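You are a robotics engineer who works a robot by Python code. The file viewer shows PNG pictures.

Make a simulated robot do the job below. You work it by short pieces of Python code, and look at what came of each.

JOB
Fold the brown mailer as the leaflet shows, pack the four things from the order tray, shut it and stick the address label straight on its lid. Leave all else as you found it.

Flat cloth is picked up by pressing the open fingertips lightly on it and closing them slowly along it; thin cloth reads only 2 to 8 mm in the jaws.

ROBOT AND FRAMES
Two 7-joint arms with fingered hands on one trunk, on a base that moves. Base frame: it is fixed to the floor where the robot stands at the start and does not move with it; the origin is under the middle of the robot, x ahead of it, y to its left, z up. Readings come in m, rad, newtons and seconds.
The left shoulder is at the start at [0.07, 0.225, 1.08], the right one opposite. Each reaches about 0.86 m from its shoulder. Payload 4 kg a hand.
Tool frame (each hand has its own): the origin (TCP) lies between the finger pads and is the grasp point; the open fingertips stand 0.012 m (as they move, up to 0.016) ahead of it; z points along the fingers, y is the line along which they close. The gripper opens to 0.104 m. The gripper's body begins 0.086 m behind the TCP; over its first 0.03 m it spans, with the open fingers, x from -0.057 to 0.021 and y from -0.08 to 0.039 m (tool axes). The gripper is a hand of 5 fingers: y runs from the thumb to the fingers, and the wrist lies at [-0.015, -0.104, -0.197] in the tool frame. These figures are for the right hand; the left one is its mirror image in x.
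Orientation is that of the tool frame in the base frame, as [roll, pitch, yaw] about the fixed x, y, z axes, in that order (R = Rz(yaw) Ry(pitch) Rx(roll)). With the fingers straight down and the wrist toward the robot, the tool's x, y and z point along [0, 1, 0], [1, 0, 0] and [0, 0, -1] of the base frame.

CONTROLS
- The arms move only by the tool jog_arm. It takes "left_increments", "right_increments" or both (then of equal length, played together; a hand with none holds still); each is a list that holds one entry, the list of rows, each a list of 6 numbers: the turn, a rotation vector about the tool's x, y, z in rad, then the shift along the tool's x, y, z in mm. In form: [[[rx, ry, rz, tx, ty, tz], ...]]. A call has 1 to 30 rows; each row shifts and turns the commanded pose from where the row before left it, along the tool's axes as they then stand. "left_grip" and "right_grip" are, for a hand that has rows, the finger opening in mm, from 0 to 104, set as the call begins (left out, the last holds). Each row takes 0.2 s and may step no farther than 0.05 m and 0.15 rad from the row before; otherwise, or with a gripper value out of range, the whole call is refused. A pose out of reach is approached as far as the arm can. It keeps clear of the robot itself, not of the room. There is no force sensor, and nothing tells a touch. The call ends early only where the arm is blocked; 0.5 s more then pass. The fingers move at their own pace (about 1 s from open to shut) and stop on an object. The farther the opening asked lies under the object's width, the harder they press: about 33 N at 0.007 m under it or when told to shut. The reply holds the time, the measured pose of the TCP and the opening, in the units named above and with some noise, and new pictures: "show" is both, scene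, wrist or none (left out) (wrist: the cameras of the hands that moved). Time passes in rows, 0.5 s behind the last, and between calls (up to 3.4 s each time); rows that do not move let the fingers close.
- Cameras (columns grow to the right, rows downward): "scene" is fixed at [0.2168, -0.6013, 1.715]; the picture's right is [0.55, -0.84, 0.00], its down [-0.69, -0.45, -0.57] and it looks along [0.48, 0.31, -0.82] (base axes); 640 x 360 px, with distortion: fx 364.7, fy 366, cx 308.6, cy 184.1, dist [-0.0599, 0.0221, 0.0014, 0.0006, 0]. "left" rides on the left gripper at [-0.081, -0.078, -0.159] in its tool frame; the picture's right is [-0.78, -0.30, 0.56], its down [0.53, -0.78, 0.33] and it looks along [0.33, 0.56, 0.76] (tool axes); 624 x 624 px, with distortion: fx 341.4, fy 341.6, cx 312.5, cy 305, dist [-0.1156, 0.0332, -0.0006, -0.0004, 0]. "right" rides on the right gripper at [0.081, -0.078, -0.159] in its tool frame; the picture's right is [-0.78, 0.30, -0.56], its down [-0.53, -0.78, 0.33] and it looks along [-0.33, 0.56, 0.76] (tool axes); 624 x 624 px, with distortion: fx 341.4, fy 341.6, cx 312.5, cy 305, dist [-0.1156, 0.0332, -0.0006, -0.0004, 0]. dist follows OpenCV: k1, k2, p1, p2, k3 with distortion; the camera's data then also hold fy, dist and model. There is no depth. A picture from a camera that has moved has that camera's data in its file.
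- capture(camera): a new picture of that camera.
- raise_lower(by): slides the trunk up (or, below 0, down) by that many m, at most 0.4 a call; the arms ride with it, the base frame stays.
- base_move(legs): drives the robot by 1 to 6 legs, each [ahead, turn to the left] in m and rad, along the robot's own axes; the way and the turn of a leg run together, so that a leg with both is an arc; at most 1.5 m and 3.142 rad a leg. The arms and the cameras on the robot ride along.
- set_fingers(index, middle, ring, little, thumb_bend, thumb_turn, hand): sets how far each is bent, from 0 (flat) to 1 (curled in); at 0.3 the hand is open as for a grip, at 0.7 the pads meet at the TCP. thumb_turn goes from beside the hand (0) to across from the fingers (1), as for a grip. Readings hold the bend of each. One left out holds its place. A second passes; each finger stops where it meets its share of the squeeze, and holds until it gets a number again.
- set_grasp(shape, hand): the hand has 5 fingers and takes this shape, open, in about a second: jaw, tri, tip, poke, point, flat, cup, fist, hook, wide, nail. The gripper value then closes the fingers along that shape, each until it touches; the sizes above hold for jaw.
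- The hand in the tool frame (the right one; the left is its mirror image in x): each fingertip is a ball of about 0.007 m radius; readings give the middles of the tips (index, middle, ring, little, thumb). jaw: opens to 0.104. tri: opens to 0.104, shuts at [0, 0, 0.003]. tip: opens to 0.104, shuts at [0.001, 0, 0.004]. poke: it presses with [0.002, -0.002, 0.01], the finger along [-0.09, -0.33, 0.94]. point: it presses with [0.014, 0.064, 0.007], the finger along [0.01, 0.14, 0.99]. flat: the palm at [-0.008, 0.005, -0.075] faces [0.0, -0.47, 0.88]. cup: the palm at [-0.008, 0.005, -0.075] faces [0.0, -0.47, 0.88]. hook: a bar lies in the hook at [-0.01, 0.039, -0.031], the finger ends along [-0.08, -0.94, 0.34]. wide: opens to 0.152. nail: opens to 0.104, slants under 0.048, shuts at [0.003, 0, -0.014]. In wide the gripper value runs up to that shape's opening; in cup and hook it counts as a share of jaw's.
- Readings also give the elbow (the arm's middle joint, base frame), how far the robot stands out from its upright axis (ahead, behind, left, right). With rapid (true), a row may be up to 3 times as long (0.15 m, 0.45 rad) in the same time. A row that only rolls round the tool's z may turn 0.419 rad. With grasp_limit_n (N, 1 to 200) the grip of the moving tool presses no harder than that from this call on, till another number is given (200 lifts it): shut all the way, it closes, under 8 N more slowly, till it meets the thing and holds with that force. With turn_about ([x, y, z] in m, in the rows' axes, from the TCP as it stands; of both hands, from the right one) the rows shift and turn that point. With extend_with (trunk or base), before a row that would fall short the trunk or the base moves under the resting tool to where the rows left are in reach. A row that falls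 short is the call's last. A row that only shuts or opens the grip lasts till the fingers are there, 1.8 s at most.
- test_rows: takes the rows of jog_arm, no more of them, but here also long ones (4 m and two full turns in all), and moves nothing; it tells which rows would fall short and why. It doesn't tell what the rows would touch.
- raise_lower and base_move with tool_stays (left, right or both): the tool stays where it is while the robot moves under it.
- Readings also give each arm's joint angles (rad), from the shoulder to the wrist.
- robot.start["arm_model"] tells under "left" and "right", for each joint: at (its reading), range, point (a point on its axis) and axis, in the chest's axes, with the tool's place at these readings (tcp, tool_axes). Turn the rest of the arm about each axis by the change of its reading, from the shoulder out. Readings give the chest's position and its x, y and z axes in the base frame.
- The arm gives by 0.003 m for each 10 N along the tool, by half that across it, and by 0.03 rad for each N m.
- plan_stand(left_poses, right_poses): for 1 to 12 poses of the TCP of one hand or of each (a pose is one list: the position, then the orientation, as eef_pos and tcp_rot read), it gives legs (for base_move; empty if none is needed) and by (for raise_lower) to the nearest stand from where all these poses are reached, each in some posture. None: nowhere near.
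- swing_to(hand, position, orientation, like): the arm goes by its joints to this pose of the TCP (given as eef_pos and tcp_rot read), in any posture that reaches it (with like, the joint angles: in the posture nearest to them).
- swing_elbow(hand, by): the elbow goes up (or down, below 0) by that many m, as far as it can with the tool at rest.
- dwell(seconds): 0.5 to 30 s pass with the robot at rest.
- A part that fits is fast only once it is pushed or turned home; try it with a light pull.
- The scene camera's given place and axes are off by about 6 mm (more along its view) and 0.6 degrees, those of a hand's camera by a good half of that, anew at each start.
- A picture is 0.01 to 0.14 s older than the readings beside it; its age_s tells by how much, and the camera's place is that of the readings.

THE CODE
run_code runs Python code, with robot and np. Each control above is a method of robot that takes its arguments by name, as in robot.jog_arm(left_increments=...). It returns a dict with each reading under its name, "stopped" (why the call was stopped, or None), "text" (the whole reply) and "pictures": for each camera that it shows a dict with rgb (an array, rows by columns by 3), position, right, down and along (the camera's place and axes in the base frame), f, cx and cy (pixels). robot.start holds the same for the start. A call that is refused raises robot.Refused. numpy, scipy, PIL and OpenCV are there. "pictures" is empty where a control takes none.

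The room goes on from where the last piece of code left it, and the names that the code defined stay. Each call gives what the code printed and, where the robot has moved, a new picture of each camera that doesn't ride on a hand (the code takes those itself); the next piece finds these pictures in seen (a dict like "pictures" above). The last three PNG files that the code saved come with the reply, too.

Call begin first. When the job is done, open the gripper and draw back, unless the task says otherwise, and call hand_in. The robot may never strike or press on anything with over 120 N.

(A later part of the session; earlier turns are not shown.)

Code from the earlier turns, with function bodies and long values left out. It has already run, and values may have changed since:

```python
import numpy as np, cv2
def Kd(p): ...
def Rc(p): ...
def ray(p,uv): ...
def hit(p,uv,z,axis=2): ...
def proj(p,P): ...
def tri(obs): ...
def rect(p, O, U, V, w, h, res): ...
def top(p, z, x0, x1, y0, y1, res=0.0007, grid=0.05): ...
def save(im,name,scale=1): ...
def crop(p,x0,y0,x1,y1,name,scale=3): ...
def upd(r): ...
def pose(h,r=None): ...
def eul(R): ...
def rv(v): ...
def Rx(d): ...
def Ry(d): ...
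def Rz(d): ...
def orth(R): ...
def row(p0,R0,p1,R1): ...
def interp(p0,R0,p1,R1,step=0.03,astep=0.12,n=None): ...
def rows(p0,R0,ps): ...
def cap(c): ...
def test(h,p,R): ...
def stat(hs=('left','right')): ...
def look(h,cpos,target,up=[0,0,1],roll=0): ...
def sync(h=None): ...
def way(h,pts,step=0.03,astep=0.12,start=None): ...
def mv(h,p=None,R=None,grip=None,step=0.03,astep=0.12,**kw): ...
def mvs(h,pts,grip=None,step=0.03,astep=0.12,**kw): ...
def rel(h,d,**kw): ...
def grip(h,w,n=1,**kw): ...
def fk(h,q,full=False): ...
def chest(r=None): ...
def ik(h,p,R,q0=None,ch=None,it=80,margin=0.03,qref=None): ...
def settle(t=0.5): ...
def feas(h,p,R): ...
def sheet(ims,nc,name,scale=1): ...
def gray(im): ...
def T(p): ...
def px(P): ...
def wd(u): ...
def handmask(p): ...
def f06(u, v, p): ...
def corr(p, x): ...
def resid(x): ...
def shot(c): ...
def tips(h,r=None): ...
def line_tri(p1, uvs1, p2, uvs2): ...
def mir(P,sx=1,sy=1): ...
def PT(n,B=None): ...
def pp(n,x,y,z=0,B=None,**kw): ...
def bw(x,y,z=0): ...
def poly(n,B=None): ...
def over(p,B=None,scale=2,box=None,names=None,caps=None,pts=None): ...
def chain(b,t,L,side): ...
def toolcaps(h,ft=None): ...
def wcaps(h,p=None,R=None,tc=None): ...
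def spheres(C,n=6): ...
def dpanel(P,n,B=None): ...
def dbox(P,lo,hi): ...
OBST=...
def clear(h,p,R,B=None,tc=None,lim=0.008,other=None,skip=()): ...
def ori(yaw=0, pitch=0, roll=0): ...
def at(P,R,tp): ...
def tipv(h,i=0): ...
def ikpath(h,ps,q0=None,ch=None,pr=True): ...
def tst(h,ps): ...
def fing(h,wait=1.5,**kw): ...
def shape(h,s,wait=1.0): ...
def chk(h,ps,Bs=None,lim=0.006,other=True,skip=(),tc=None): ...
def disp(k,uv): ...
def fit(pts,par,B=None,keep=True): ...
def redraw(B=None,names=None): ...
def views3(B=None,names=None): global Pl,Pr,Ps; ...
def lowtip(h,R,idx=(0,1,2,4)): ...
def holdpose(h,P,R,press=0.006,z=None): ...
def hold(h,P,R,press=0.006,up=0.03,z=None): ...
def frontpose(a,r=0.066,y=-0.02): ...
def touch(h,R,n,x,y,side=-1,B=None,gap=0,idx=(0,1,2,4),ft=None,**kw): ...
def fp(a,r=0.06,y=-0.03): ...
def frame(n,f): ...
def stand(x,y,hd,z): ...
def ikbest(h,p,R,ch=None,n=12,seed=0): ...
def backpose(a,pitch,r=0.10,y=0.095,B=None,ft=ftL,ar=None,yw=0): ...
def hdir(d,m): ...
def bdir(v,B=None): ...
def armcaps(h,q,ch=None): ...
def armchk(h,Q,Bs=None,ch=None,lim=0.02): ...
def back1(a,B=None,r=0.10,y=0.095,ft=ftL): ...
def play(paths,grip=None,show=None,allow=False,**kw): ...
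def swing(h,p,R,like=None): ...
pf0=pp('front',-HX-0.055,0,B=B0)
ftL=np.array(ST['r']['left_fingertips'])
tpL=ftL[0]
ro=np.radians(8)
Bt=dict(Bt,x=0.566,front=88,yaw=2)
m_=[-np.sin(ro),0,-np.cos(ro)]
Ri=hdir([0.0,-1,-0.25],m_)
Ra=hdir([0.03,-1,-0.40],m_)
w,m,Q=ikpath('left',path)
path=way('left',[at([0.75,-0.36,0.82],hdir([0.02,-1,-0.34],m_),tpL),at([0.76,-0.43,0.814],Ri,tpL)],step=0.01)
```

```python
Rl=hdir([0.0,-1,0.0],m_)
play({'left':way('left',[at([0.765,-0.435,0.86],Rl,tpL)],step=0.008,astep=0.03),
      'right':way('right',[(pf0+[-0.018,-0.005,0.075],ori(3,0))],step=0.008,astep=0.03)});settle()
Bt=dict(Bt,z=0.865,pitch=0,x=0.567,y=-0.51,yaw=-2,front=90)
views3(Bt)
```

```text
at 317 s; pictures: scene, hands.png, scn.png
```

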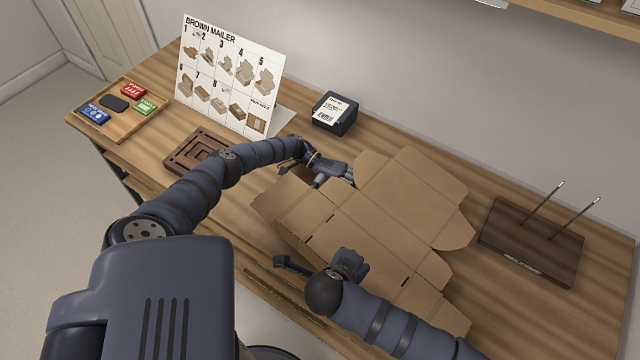

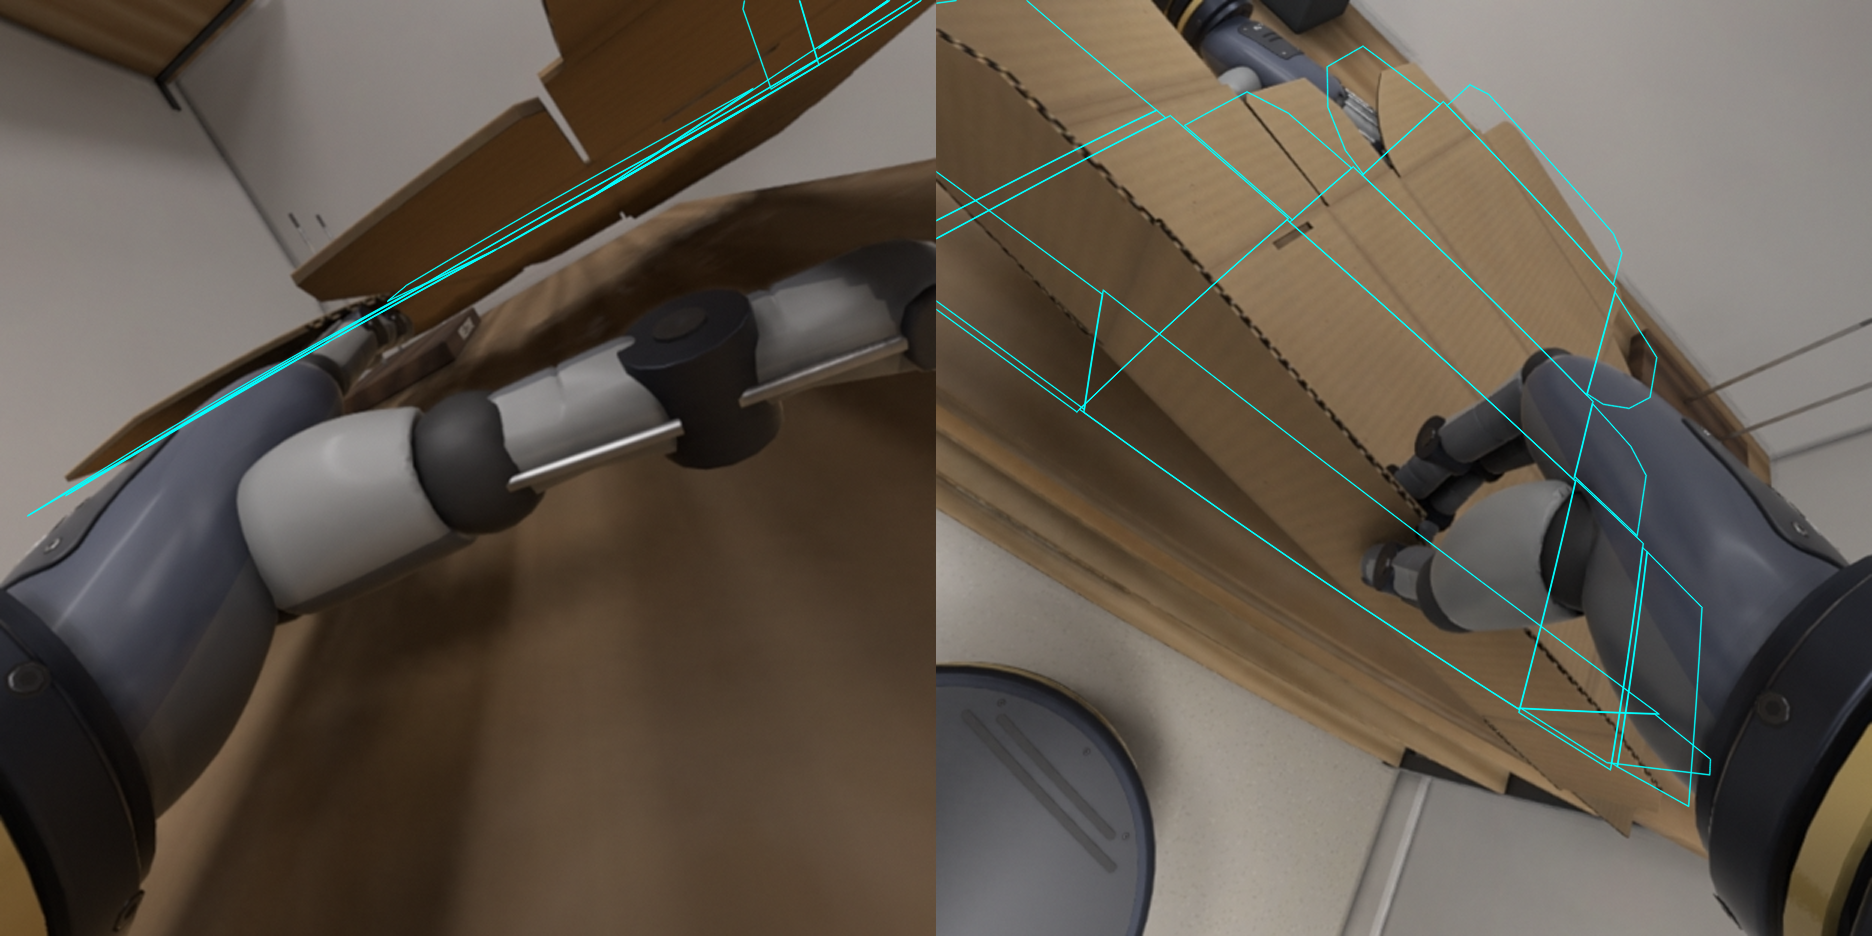

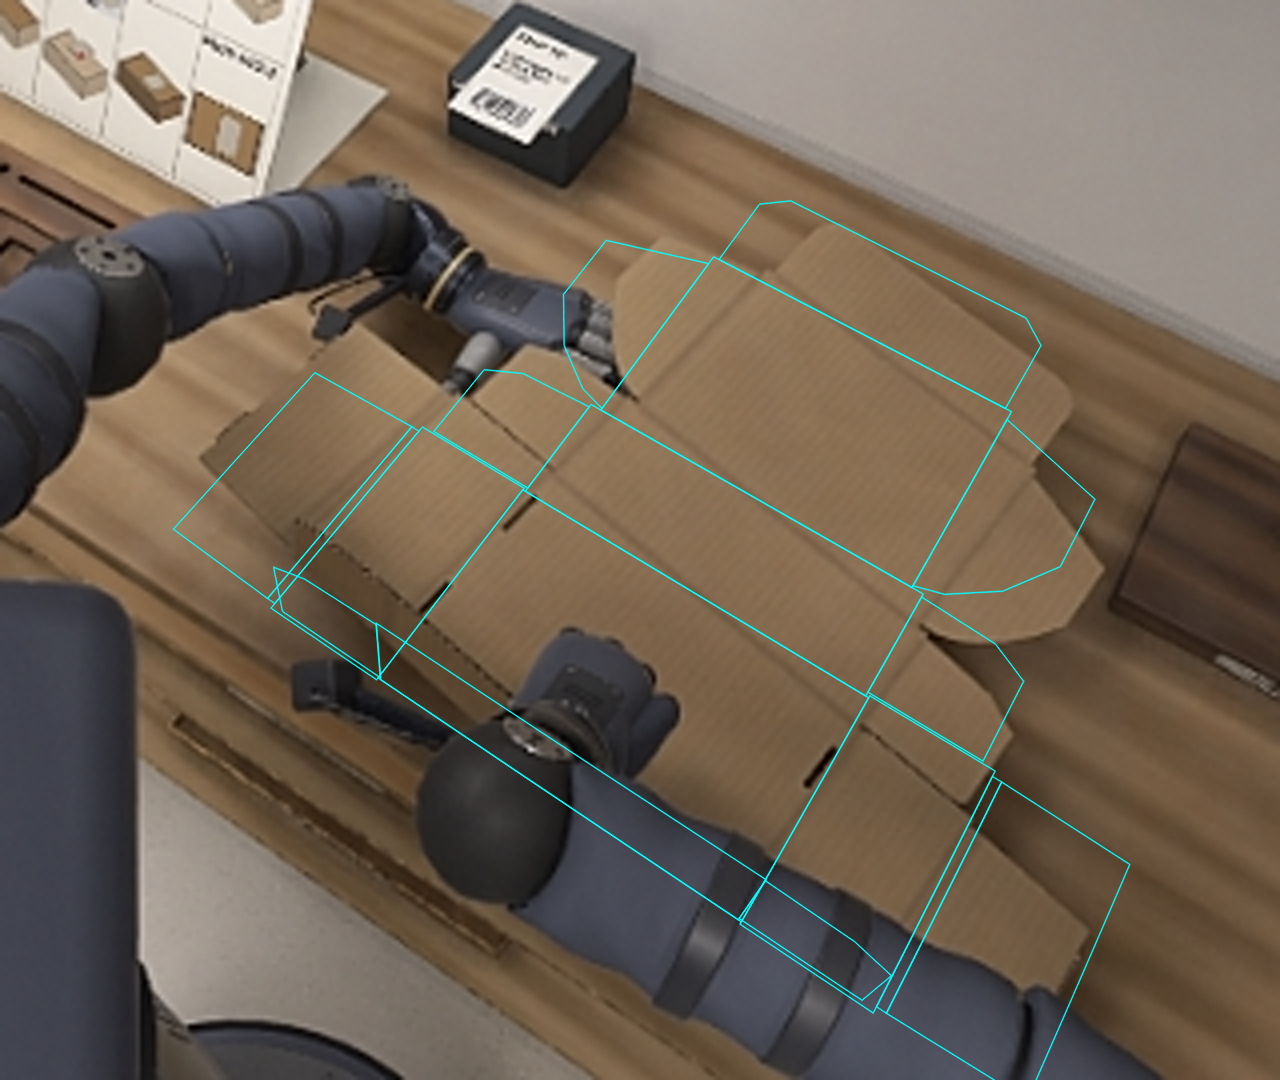

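```python
Bt=fit([('h',(1293,236),'floor',(.043,.122)),('s',(520,511),'floor',(.043,.122)),('s',(820,767),'floor',(.043,-.122)),('s',(435,598),'floor',(-.043,.122)),
   ('s',(200,457),'iL',(-.076,.299)),('s',(1088,931),'iR',(.076,-.299)),('h',(1629,836),'iR',(-.076,-.299)),
   ('h',(1412,63),'wL',(.291,.191)),('h',(1382,72),'wL',(.232,.191)),('h',(1398,175),'lid',(.166,.1175)),('s',(637,398),'lid',(.166,.1175)),('s',(925,630),'lid',(.166,-.1175)),
   ('s',(1103,570),'wR',(.291,-.191)),('h',(1304,79),'eBL',(.146,.2025)),('h',(293,277),'eBL',(.146,.2025)),('h',(68,478),'wL',(.291,.191)),('s',(296,520),'eFL',(-.146,.2025))],
   ['x','y','z','yaw','pitch','roll','back','lid','front','wL'],Bt,keep=False)
redraw(Bt)
for n,xy in [('back',(.1645,.1175)),('wL',(.195,.167)),('wR',(.232,-.191)),('wR',(.291,-.191)),('tuck',(.4,-.1)),('iL',(.076,.299)),('sL',(.083,.211)),('iR',(.076,-.299)),('iR',(-.076,-.299))]: print(n,pp(n,*xy,B=Bt))
print(tips('left'))
```

```text
{'x': 0.572, 'y': -0.5102, 'z': 0.8634, 'yaw': -8.4, 'pitch': 2.1, 'roll': 6.6, 'back': 1.1, 'lid': -3.4, 'front': 84.1, 'wL': 6.9} res [1.  0.5 0.9 0.5 0.5 1.4 0.8 1.8 0.5 3.4 1.1 1.6 1.2 1.8 1.  1.6 0.3]
back [ 0.7522 -0.419   0.8725]
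wL [ 0.79   -0.3758  0.8817]
wR [ 0.7728 -0.7315  0.8319]
wR [ 0.831  -0.7398  0.8273]
tuck [ 0.9522 -0.6658  0.8295]
iL [ 0.6918 -0.2276  0.895 ]
sL [ 0.6856 -0.3151  0.8846]
iR [ 0.6025 -0.8149  0.8263]
iR [ 0.4522 -0.7928  0.8318]
[[ 0.7634 -0.4334  0.8576]
 [ 0.7861 -0.445   0.8544]
 [ 0.8082 -0.4354  0.8518]
 [ 0.8286 -0.4113  0.8454]
 [ 0.6638 -0.2824  0.835 ]]
at 317 s; pictures: hands.png, scn.png
```

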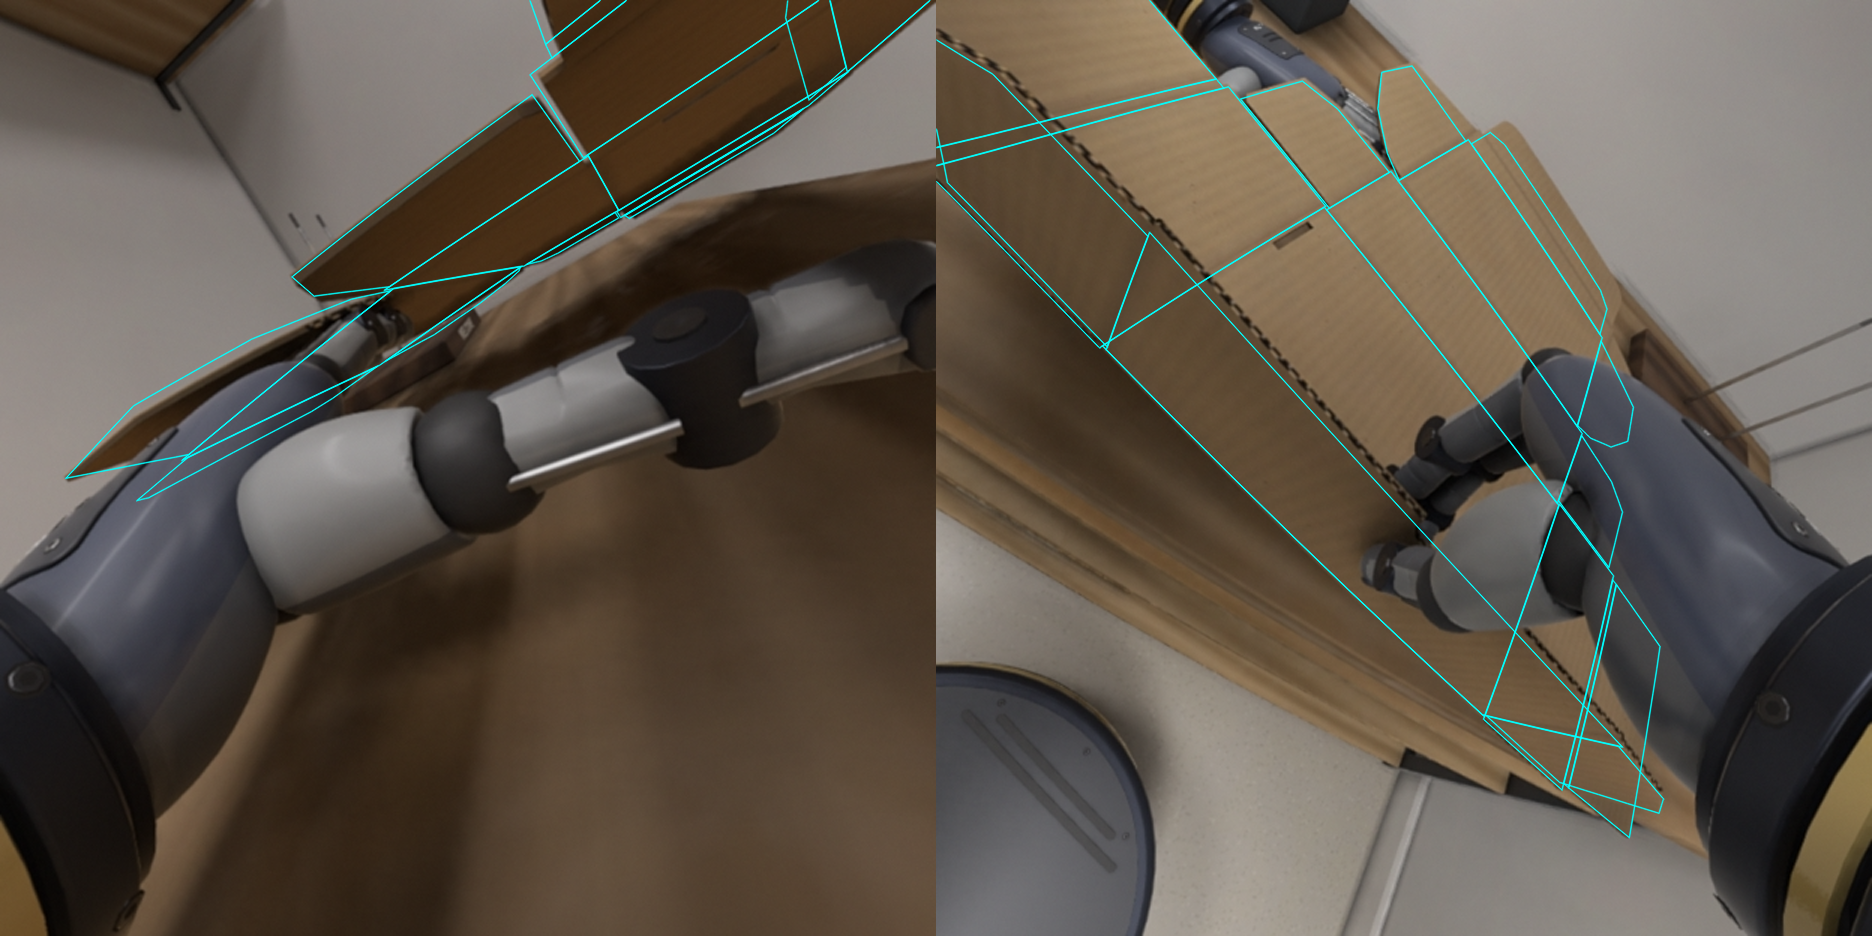

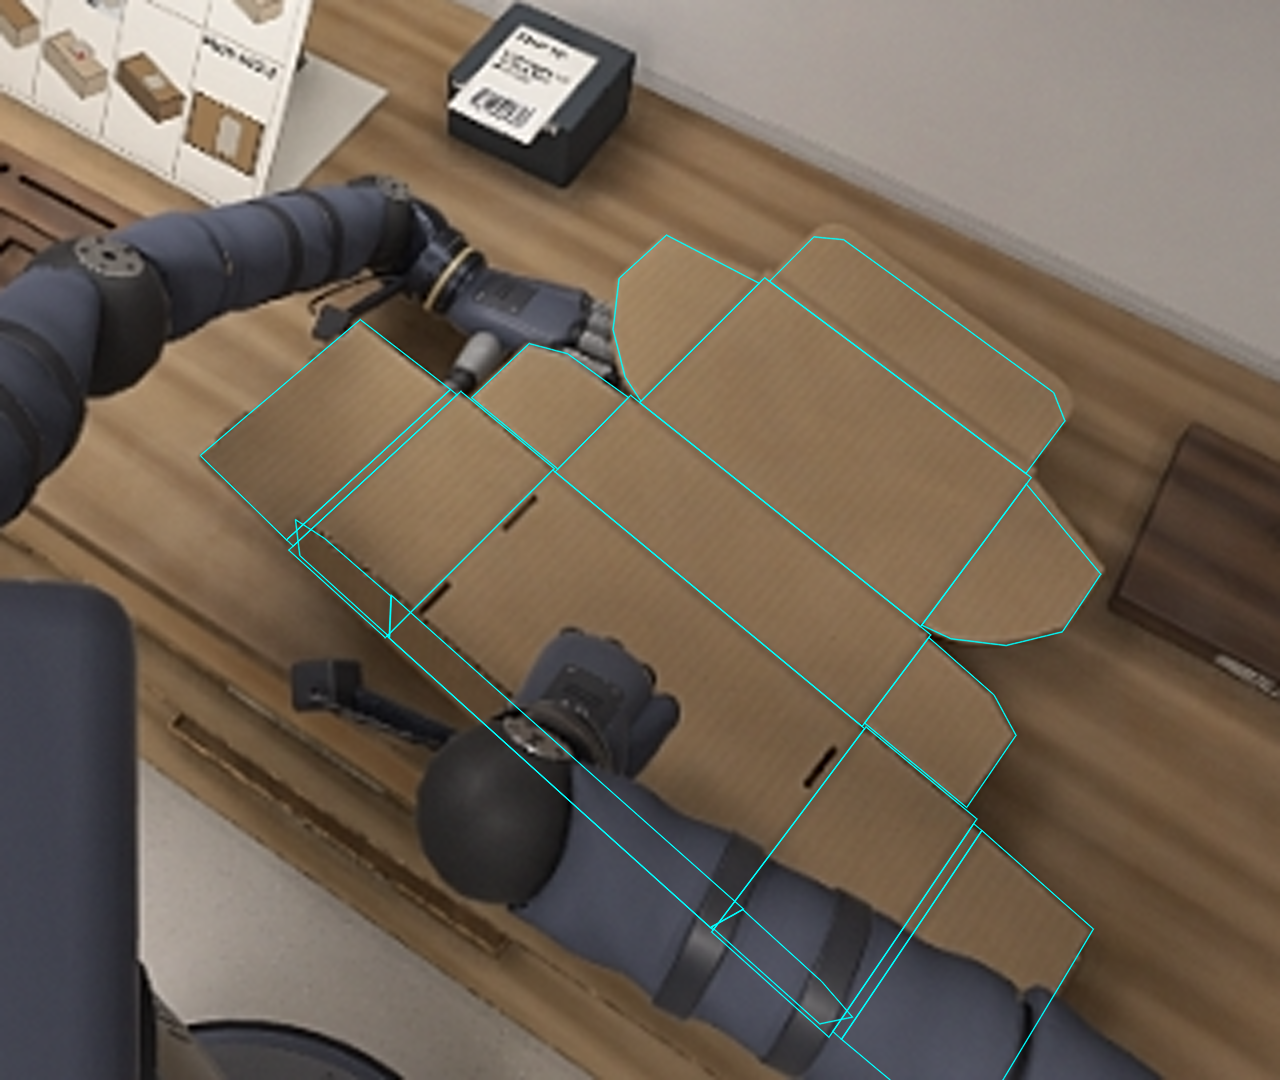

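```python
Rl=hdir([-0.10,-1,0.0],m_)
play({'left':way('left',[at([0.768,-0.412,0.86],Rl,tpL)],step=0.005,astep=0.03),
      'right':way('right',[(pf0+[-0.016,-0.025,0.07],ori(5,0))],step=0.005,astep=0.03)});settle()
I1=over(shot('scene'),None,4,box=(200,90,520,360),names=[])
mv('right',pf0+[-0.014,-0.025,0.035],ori(4,5),step=0.006,astep=0.03);settle()
Bt=dict(Bt,z=0.84,pitch=-7,x=0.574,y=-0.52,yaw=0,roll=5,lid=0)
views3(Bt)
```

```text
NOTE left hand out of reach, approached as far as the arm can row 3 (row 3: the arm is stretched; short by 0.006 m and 0.017 rad)
Traceback (most recent call last):
  File "code49", line 3, in <module>
    play({'left':way('left',[at([0.768,-0.412,0.86],Rl,tpL)],step=0.005,astep=0.03),
    ~~~~^^^^^^^^^^^^^^^^^^^^^^^^^^^^^^^^^^^^^^^^^^^^^^^^^^^^^^^^^^^^^^^^^^^^^^^^^^^^
  File "code37", line 5, in play
    if not ST['ok'] and not allow: raise RuntimeError('move ended early')
                                   ^^^^^^^^^^^^^^^^^^^^^^^^^^^^^^^^^^^^^^
RuntimeError: move ended early
at 318 s; pictures: scene
```

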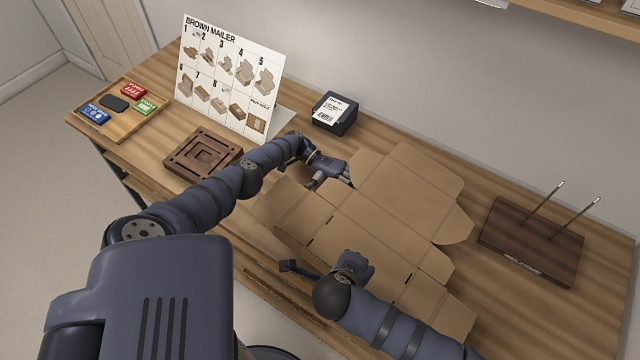

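```python
r=upd(robot.raise_lower(by=-0.06,tool_stays='both'));sync();stat()
pl_=way('left',[at([0.768,-0.412,0.86],Rl,tpL)],step=0.005,astep=0.03);pr_=way('right',[(pf0+[-0.016,-0.025,0.07],ori(5,0))],step=0.005,astep=0.03)
if tst('left',pl_) and tst('right',pr_):
    play({'left':pl_,'right':pr_});settle()
    mv('right',pf0+[-0.014,-0.025,0.035],ori(4,5),step=0.006,astep=0.03);settle()
Bt=dict(Bt,z=0.84,pitch=-7,x=0.574,y=-0.52,yaw=0,roll=5,lid=0)
views3(Bt)
```

```text
left [ 0.7685 -0.3672  0.7789] [ 2.471  0.142 -0.039] w 0.1676 q [ 0.995  0.447 -1.559  0.038 -0.084  1.627  1.159] elb [0.5363, -0.2225, 1.0167]
right [ 0.4918 -0.5135  0.9184] [-3.139 -0.005  1.644] w 0.0 q [ 1.353  0.267 -1.63   2.213  0.689 -1.574  1.527] elb [0.3785, -0.8467, 1.1076]
t 319.3 base [0.1123, -0.4451, -0.343] chest [0.1137, -0.4436, 1.1822]
left left hand would fall short: row 1, 2, 3, 4 (row 1: joint 4 at its end (1 is at the shoulder); short by 0.003 m and 0.017 rad; the last pose is in reach with the trunk moved by -0.05 m; with extend_with the robot looks for a place from which the rows are in reach)
at 319 s; pictures: scene, hands.png, scn.png
```

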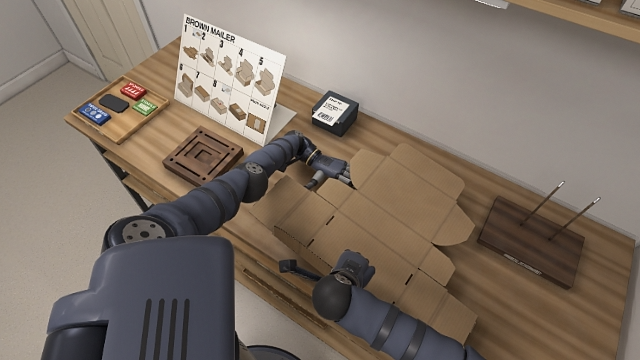

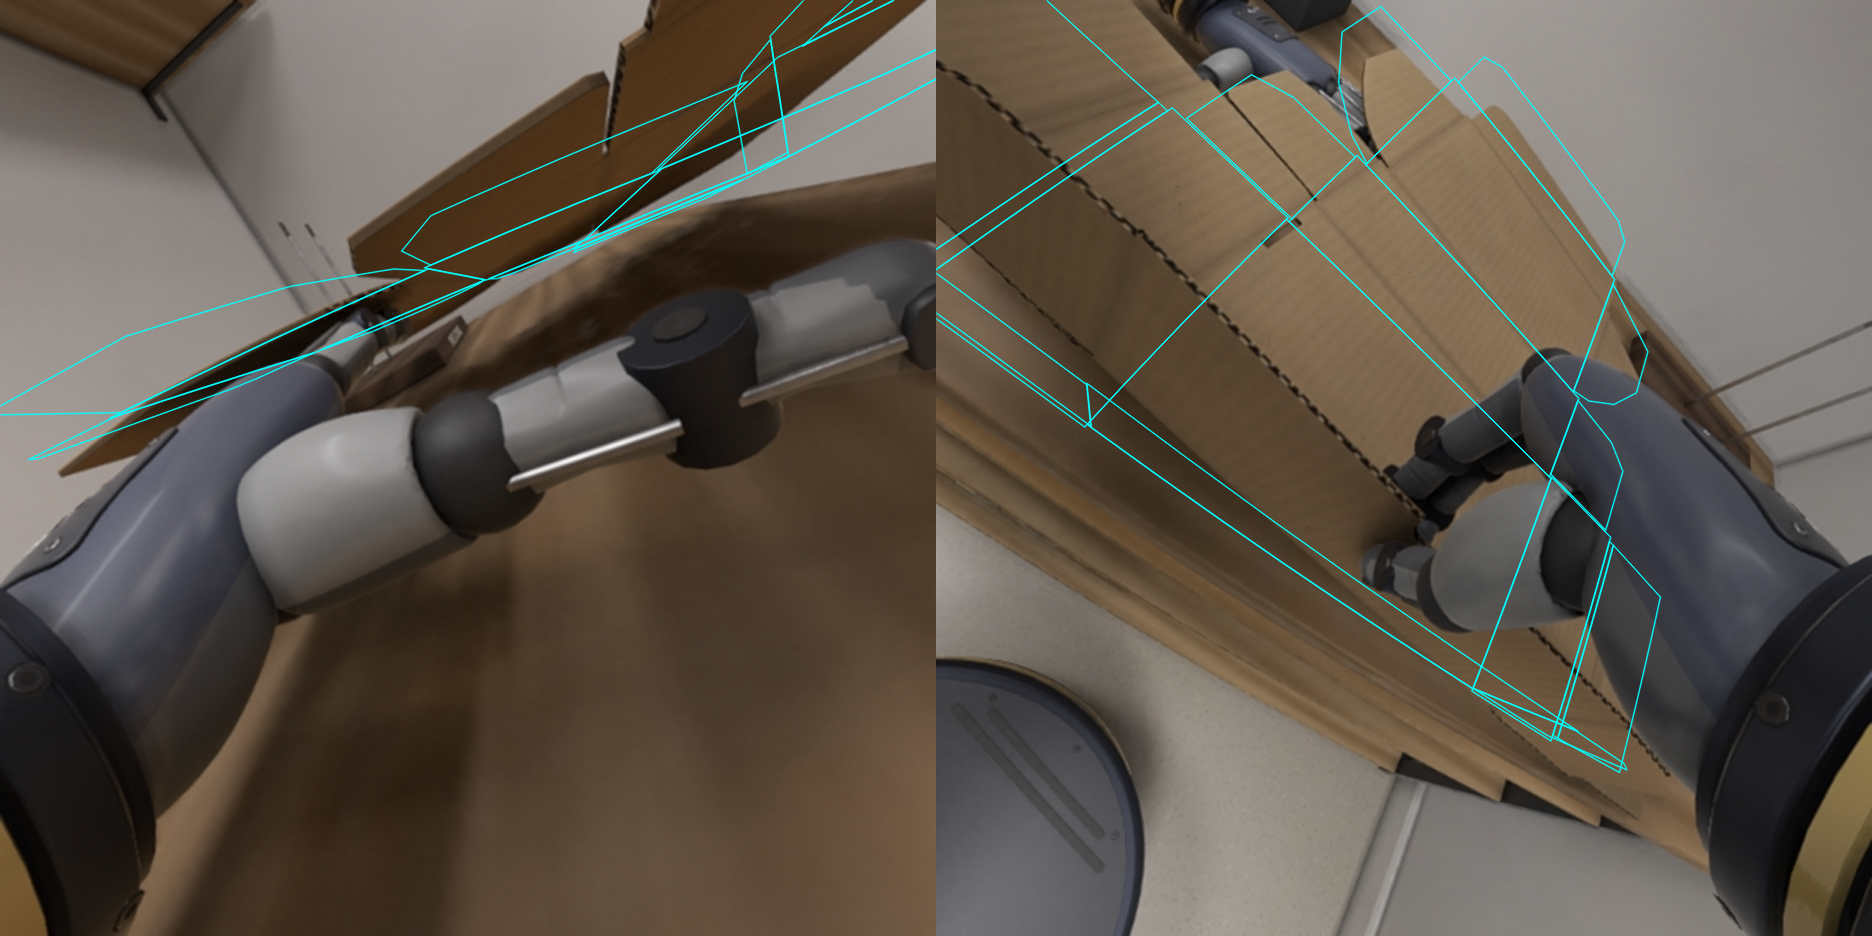

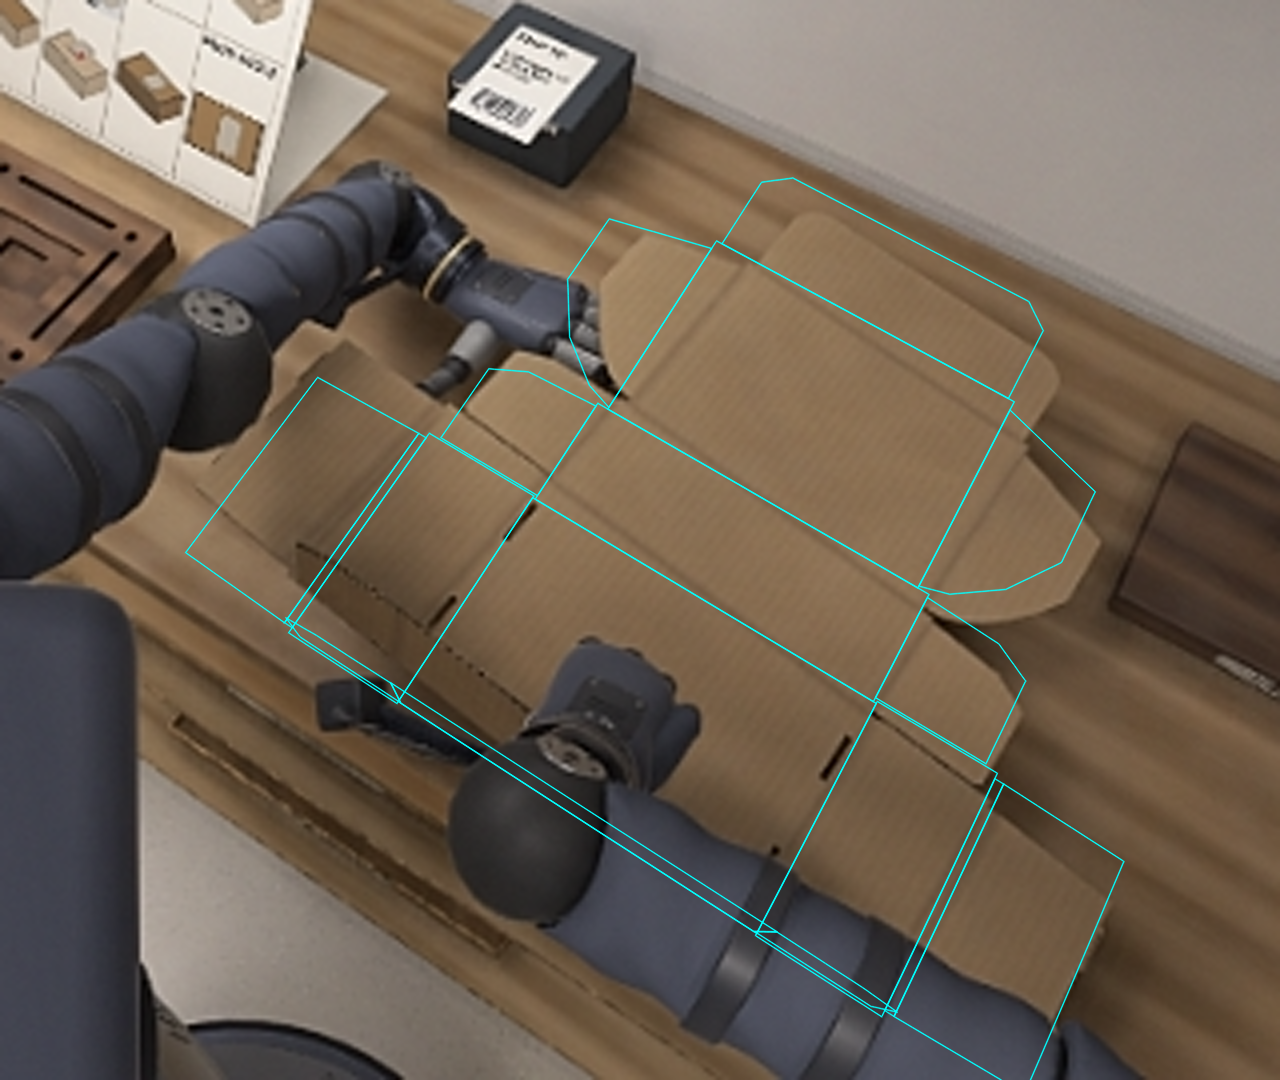

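```python
P0=tips('left')[0];print(P0)
pl_=way('left',[at(P0,hdir([0.05,-1,0.0],m_),tpL)],step=0.006,astep=0.03)
if tst('left',pl_): play({'left':pl_});settle();stat(['left'])
r=upd(robot.raise_lower(by=-0.06,tool_stays='both'));print(r['text'].split('time_s')[0],[ (k,r[k]) for k in r if k not in robot.start]);sync();stat()
```

```text
[ 0.765  -0.4274  0.8591]
left every row is in reach
left [ 0.762  -0.3682  0.7791] [2.456 0.135 0.043] w 0.1681 q [ 0.939  0.735 -1.468  0.627 -0.099  1.267  1.183] elb [0.5211, -0.1309, 1.0324]
t 321.1 base [0.1123, -0.4451, -0.343] chest [0.114, -0.4429, 1.1804]
 []
left [ 0.7634 -0.3682  0.781 ] [2.456 0.133 0.044] w 0.1673 q [ 1.023  0.887 -1.484  0.894 -0.119  1.152  1.285] elb [0.5151, -0.089, 1.0092]
right [ 0.4904 -0.5132  0.9201] [-3.139 -0.005  1.644] w 0.0 q [ 1.445  0.253 -1.496  2.236  0.855 -1.651  1.503] elb [0.3887, -0.844, 1.0854]
t 322.8 base [0.1123, -0.4451, -0.343] chest [0.1144, -0.4442, 1.1236]
at 323 s; pictures: scene
```

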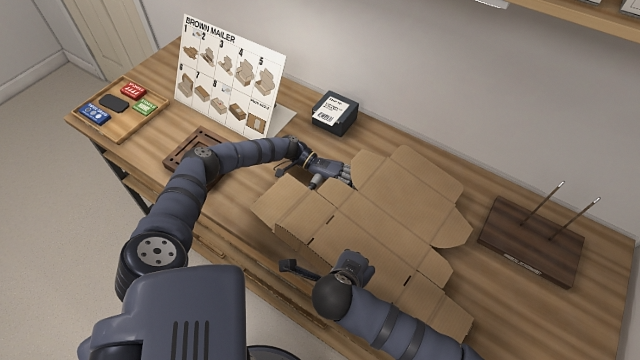

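```python
pl_=way('left',[at([0.768,-0.408,0.86],Rl,tpL)],step=0.005,astep=0.03);pr_=way('right',[(pf0+[-0.016,-0.03,0.07],ori(6,0))],step=0.005,astep=0.03)
if tst('left',pl_) and tst('right',pr_):
    play({'left':pl_,'right':pr_});settle()
    mv('right',pf0+[-0.016,-0.03,0.035],ori(5,5),step=0.006,astep=0.03);settle()
views3(Bt)
```

```text
left every row is in reach
right every row is in reach
at 327 s; pictures: scene, hands.png, scn.png
```

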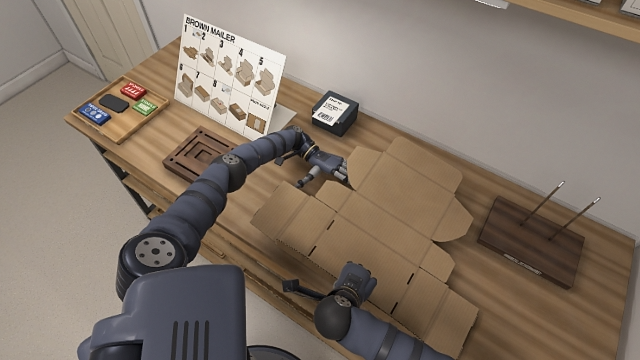

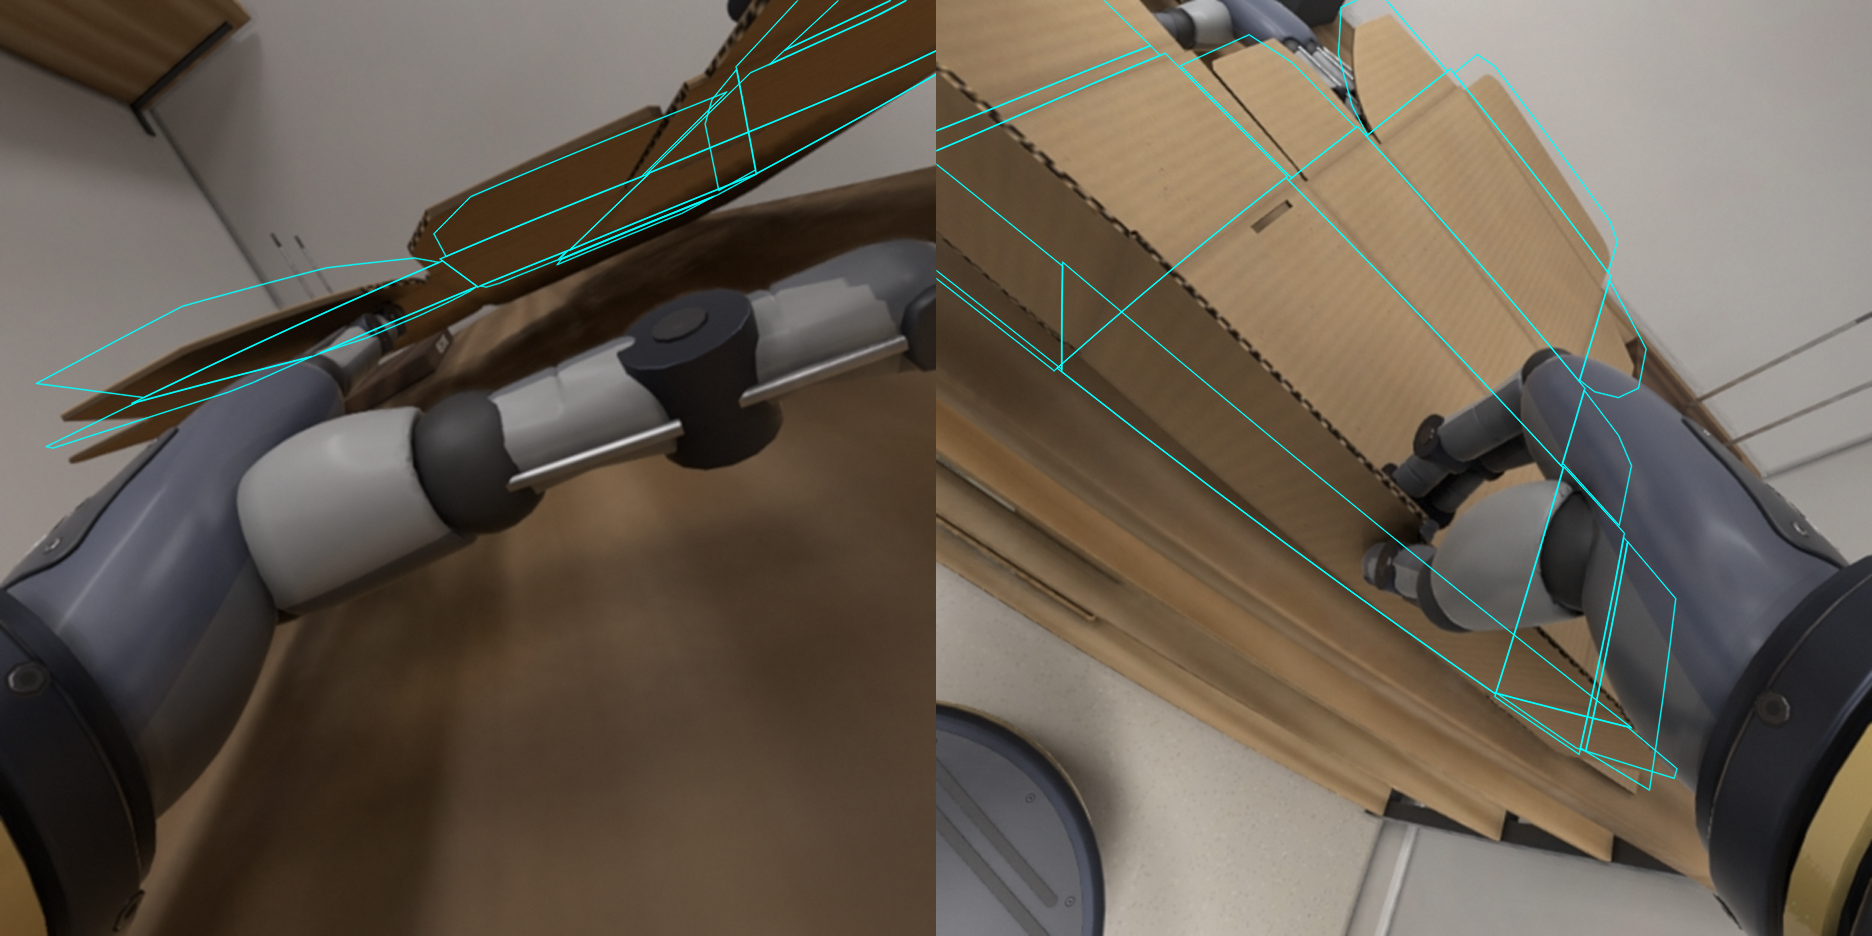

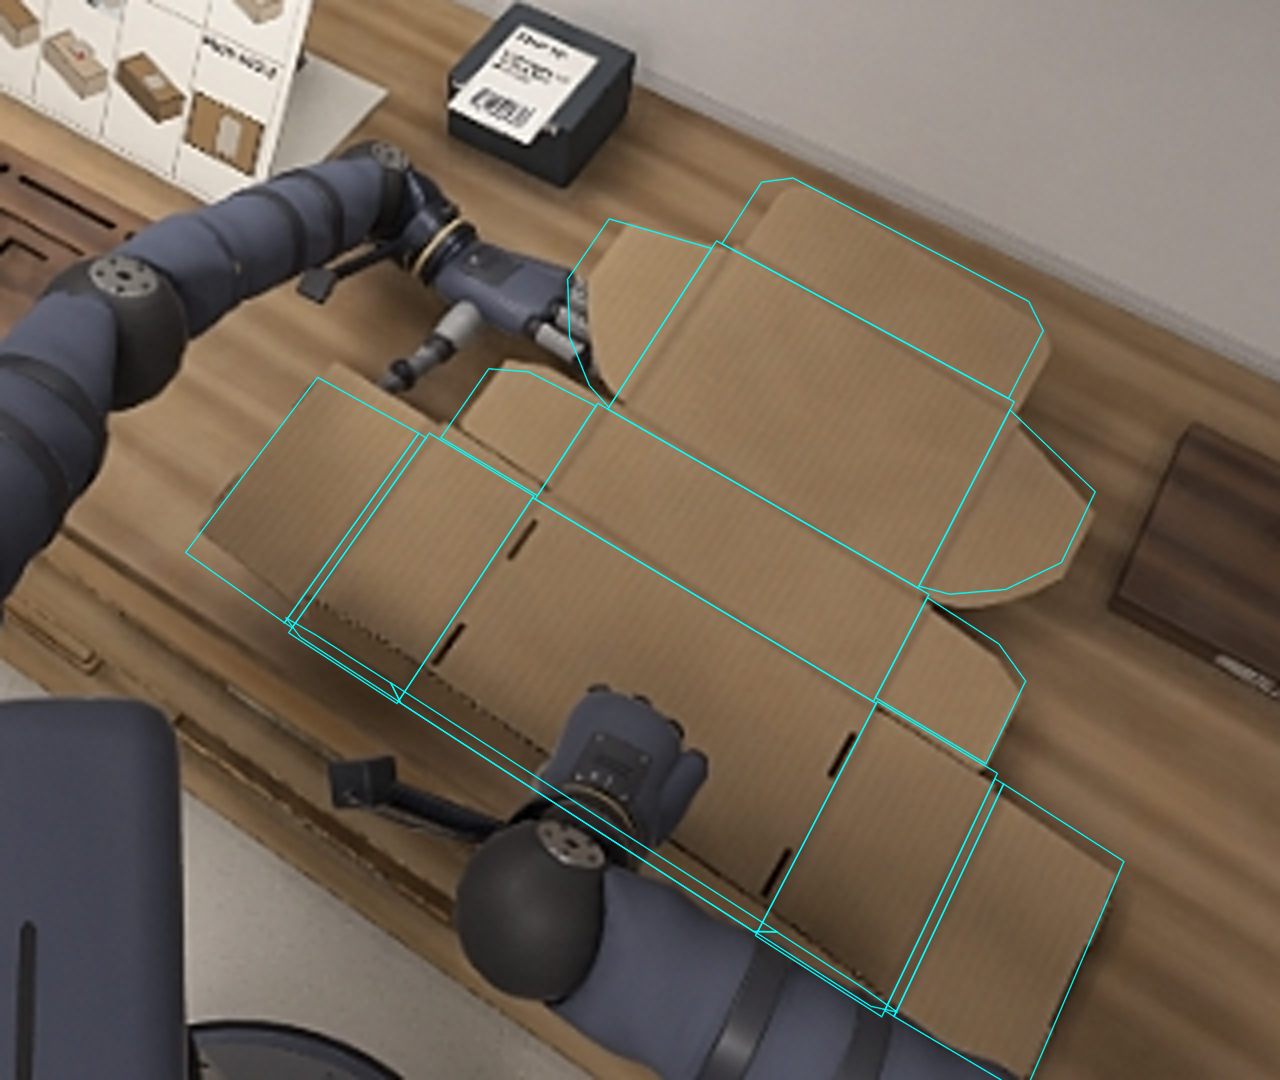

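```python
pl_=way('left',[at([0.768,-0.408,0.855],hdir([-0.16,-1,-0.03],m_),tpL)],step=0.005,astep=0.03);pr_=way('right',[(pf0+[-0.022,-0.028,0.003],ori(4,12))],step=0.005,astep=0.03)
if tst('left',pl_) and tst('right',pr_):
    play({'left':pl_,'right':pr_});settle()
Bt=dict(Bt,z=0.815,pitch=-14,x=0.572,y=-0.524,yaw=-1,roll=1,lid=0,front=92)
views3(Bt);stat()
```

```text
left every row is in reach
right every row is in reach
left [ 0.7763 -0.3485  0.7756] [ 2.492  0.137 -0.15 ] w 0.1696 q [ 1.082  0.483 -0.628  0.066 -1.108  1.763  1.244] elb [0.5564, -0.2073, 0.9953]
right [ 0.4856 -0.5242  0.8523] [2.935 0.005 1.64 ] w 0.0 q [ 1.304  0.309 -1.756  2.332  0.353 -1.621  1.623] elb [0.37, -0.8585, 1.0323]
t 330.9 base [0.1123, -0.4451, -0.343] chest [0.1138, -0.4444, 1.1211]
at 331 s; pictures: scene, hands.png, scn.png
```

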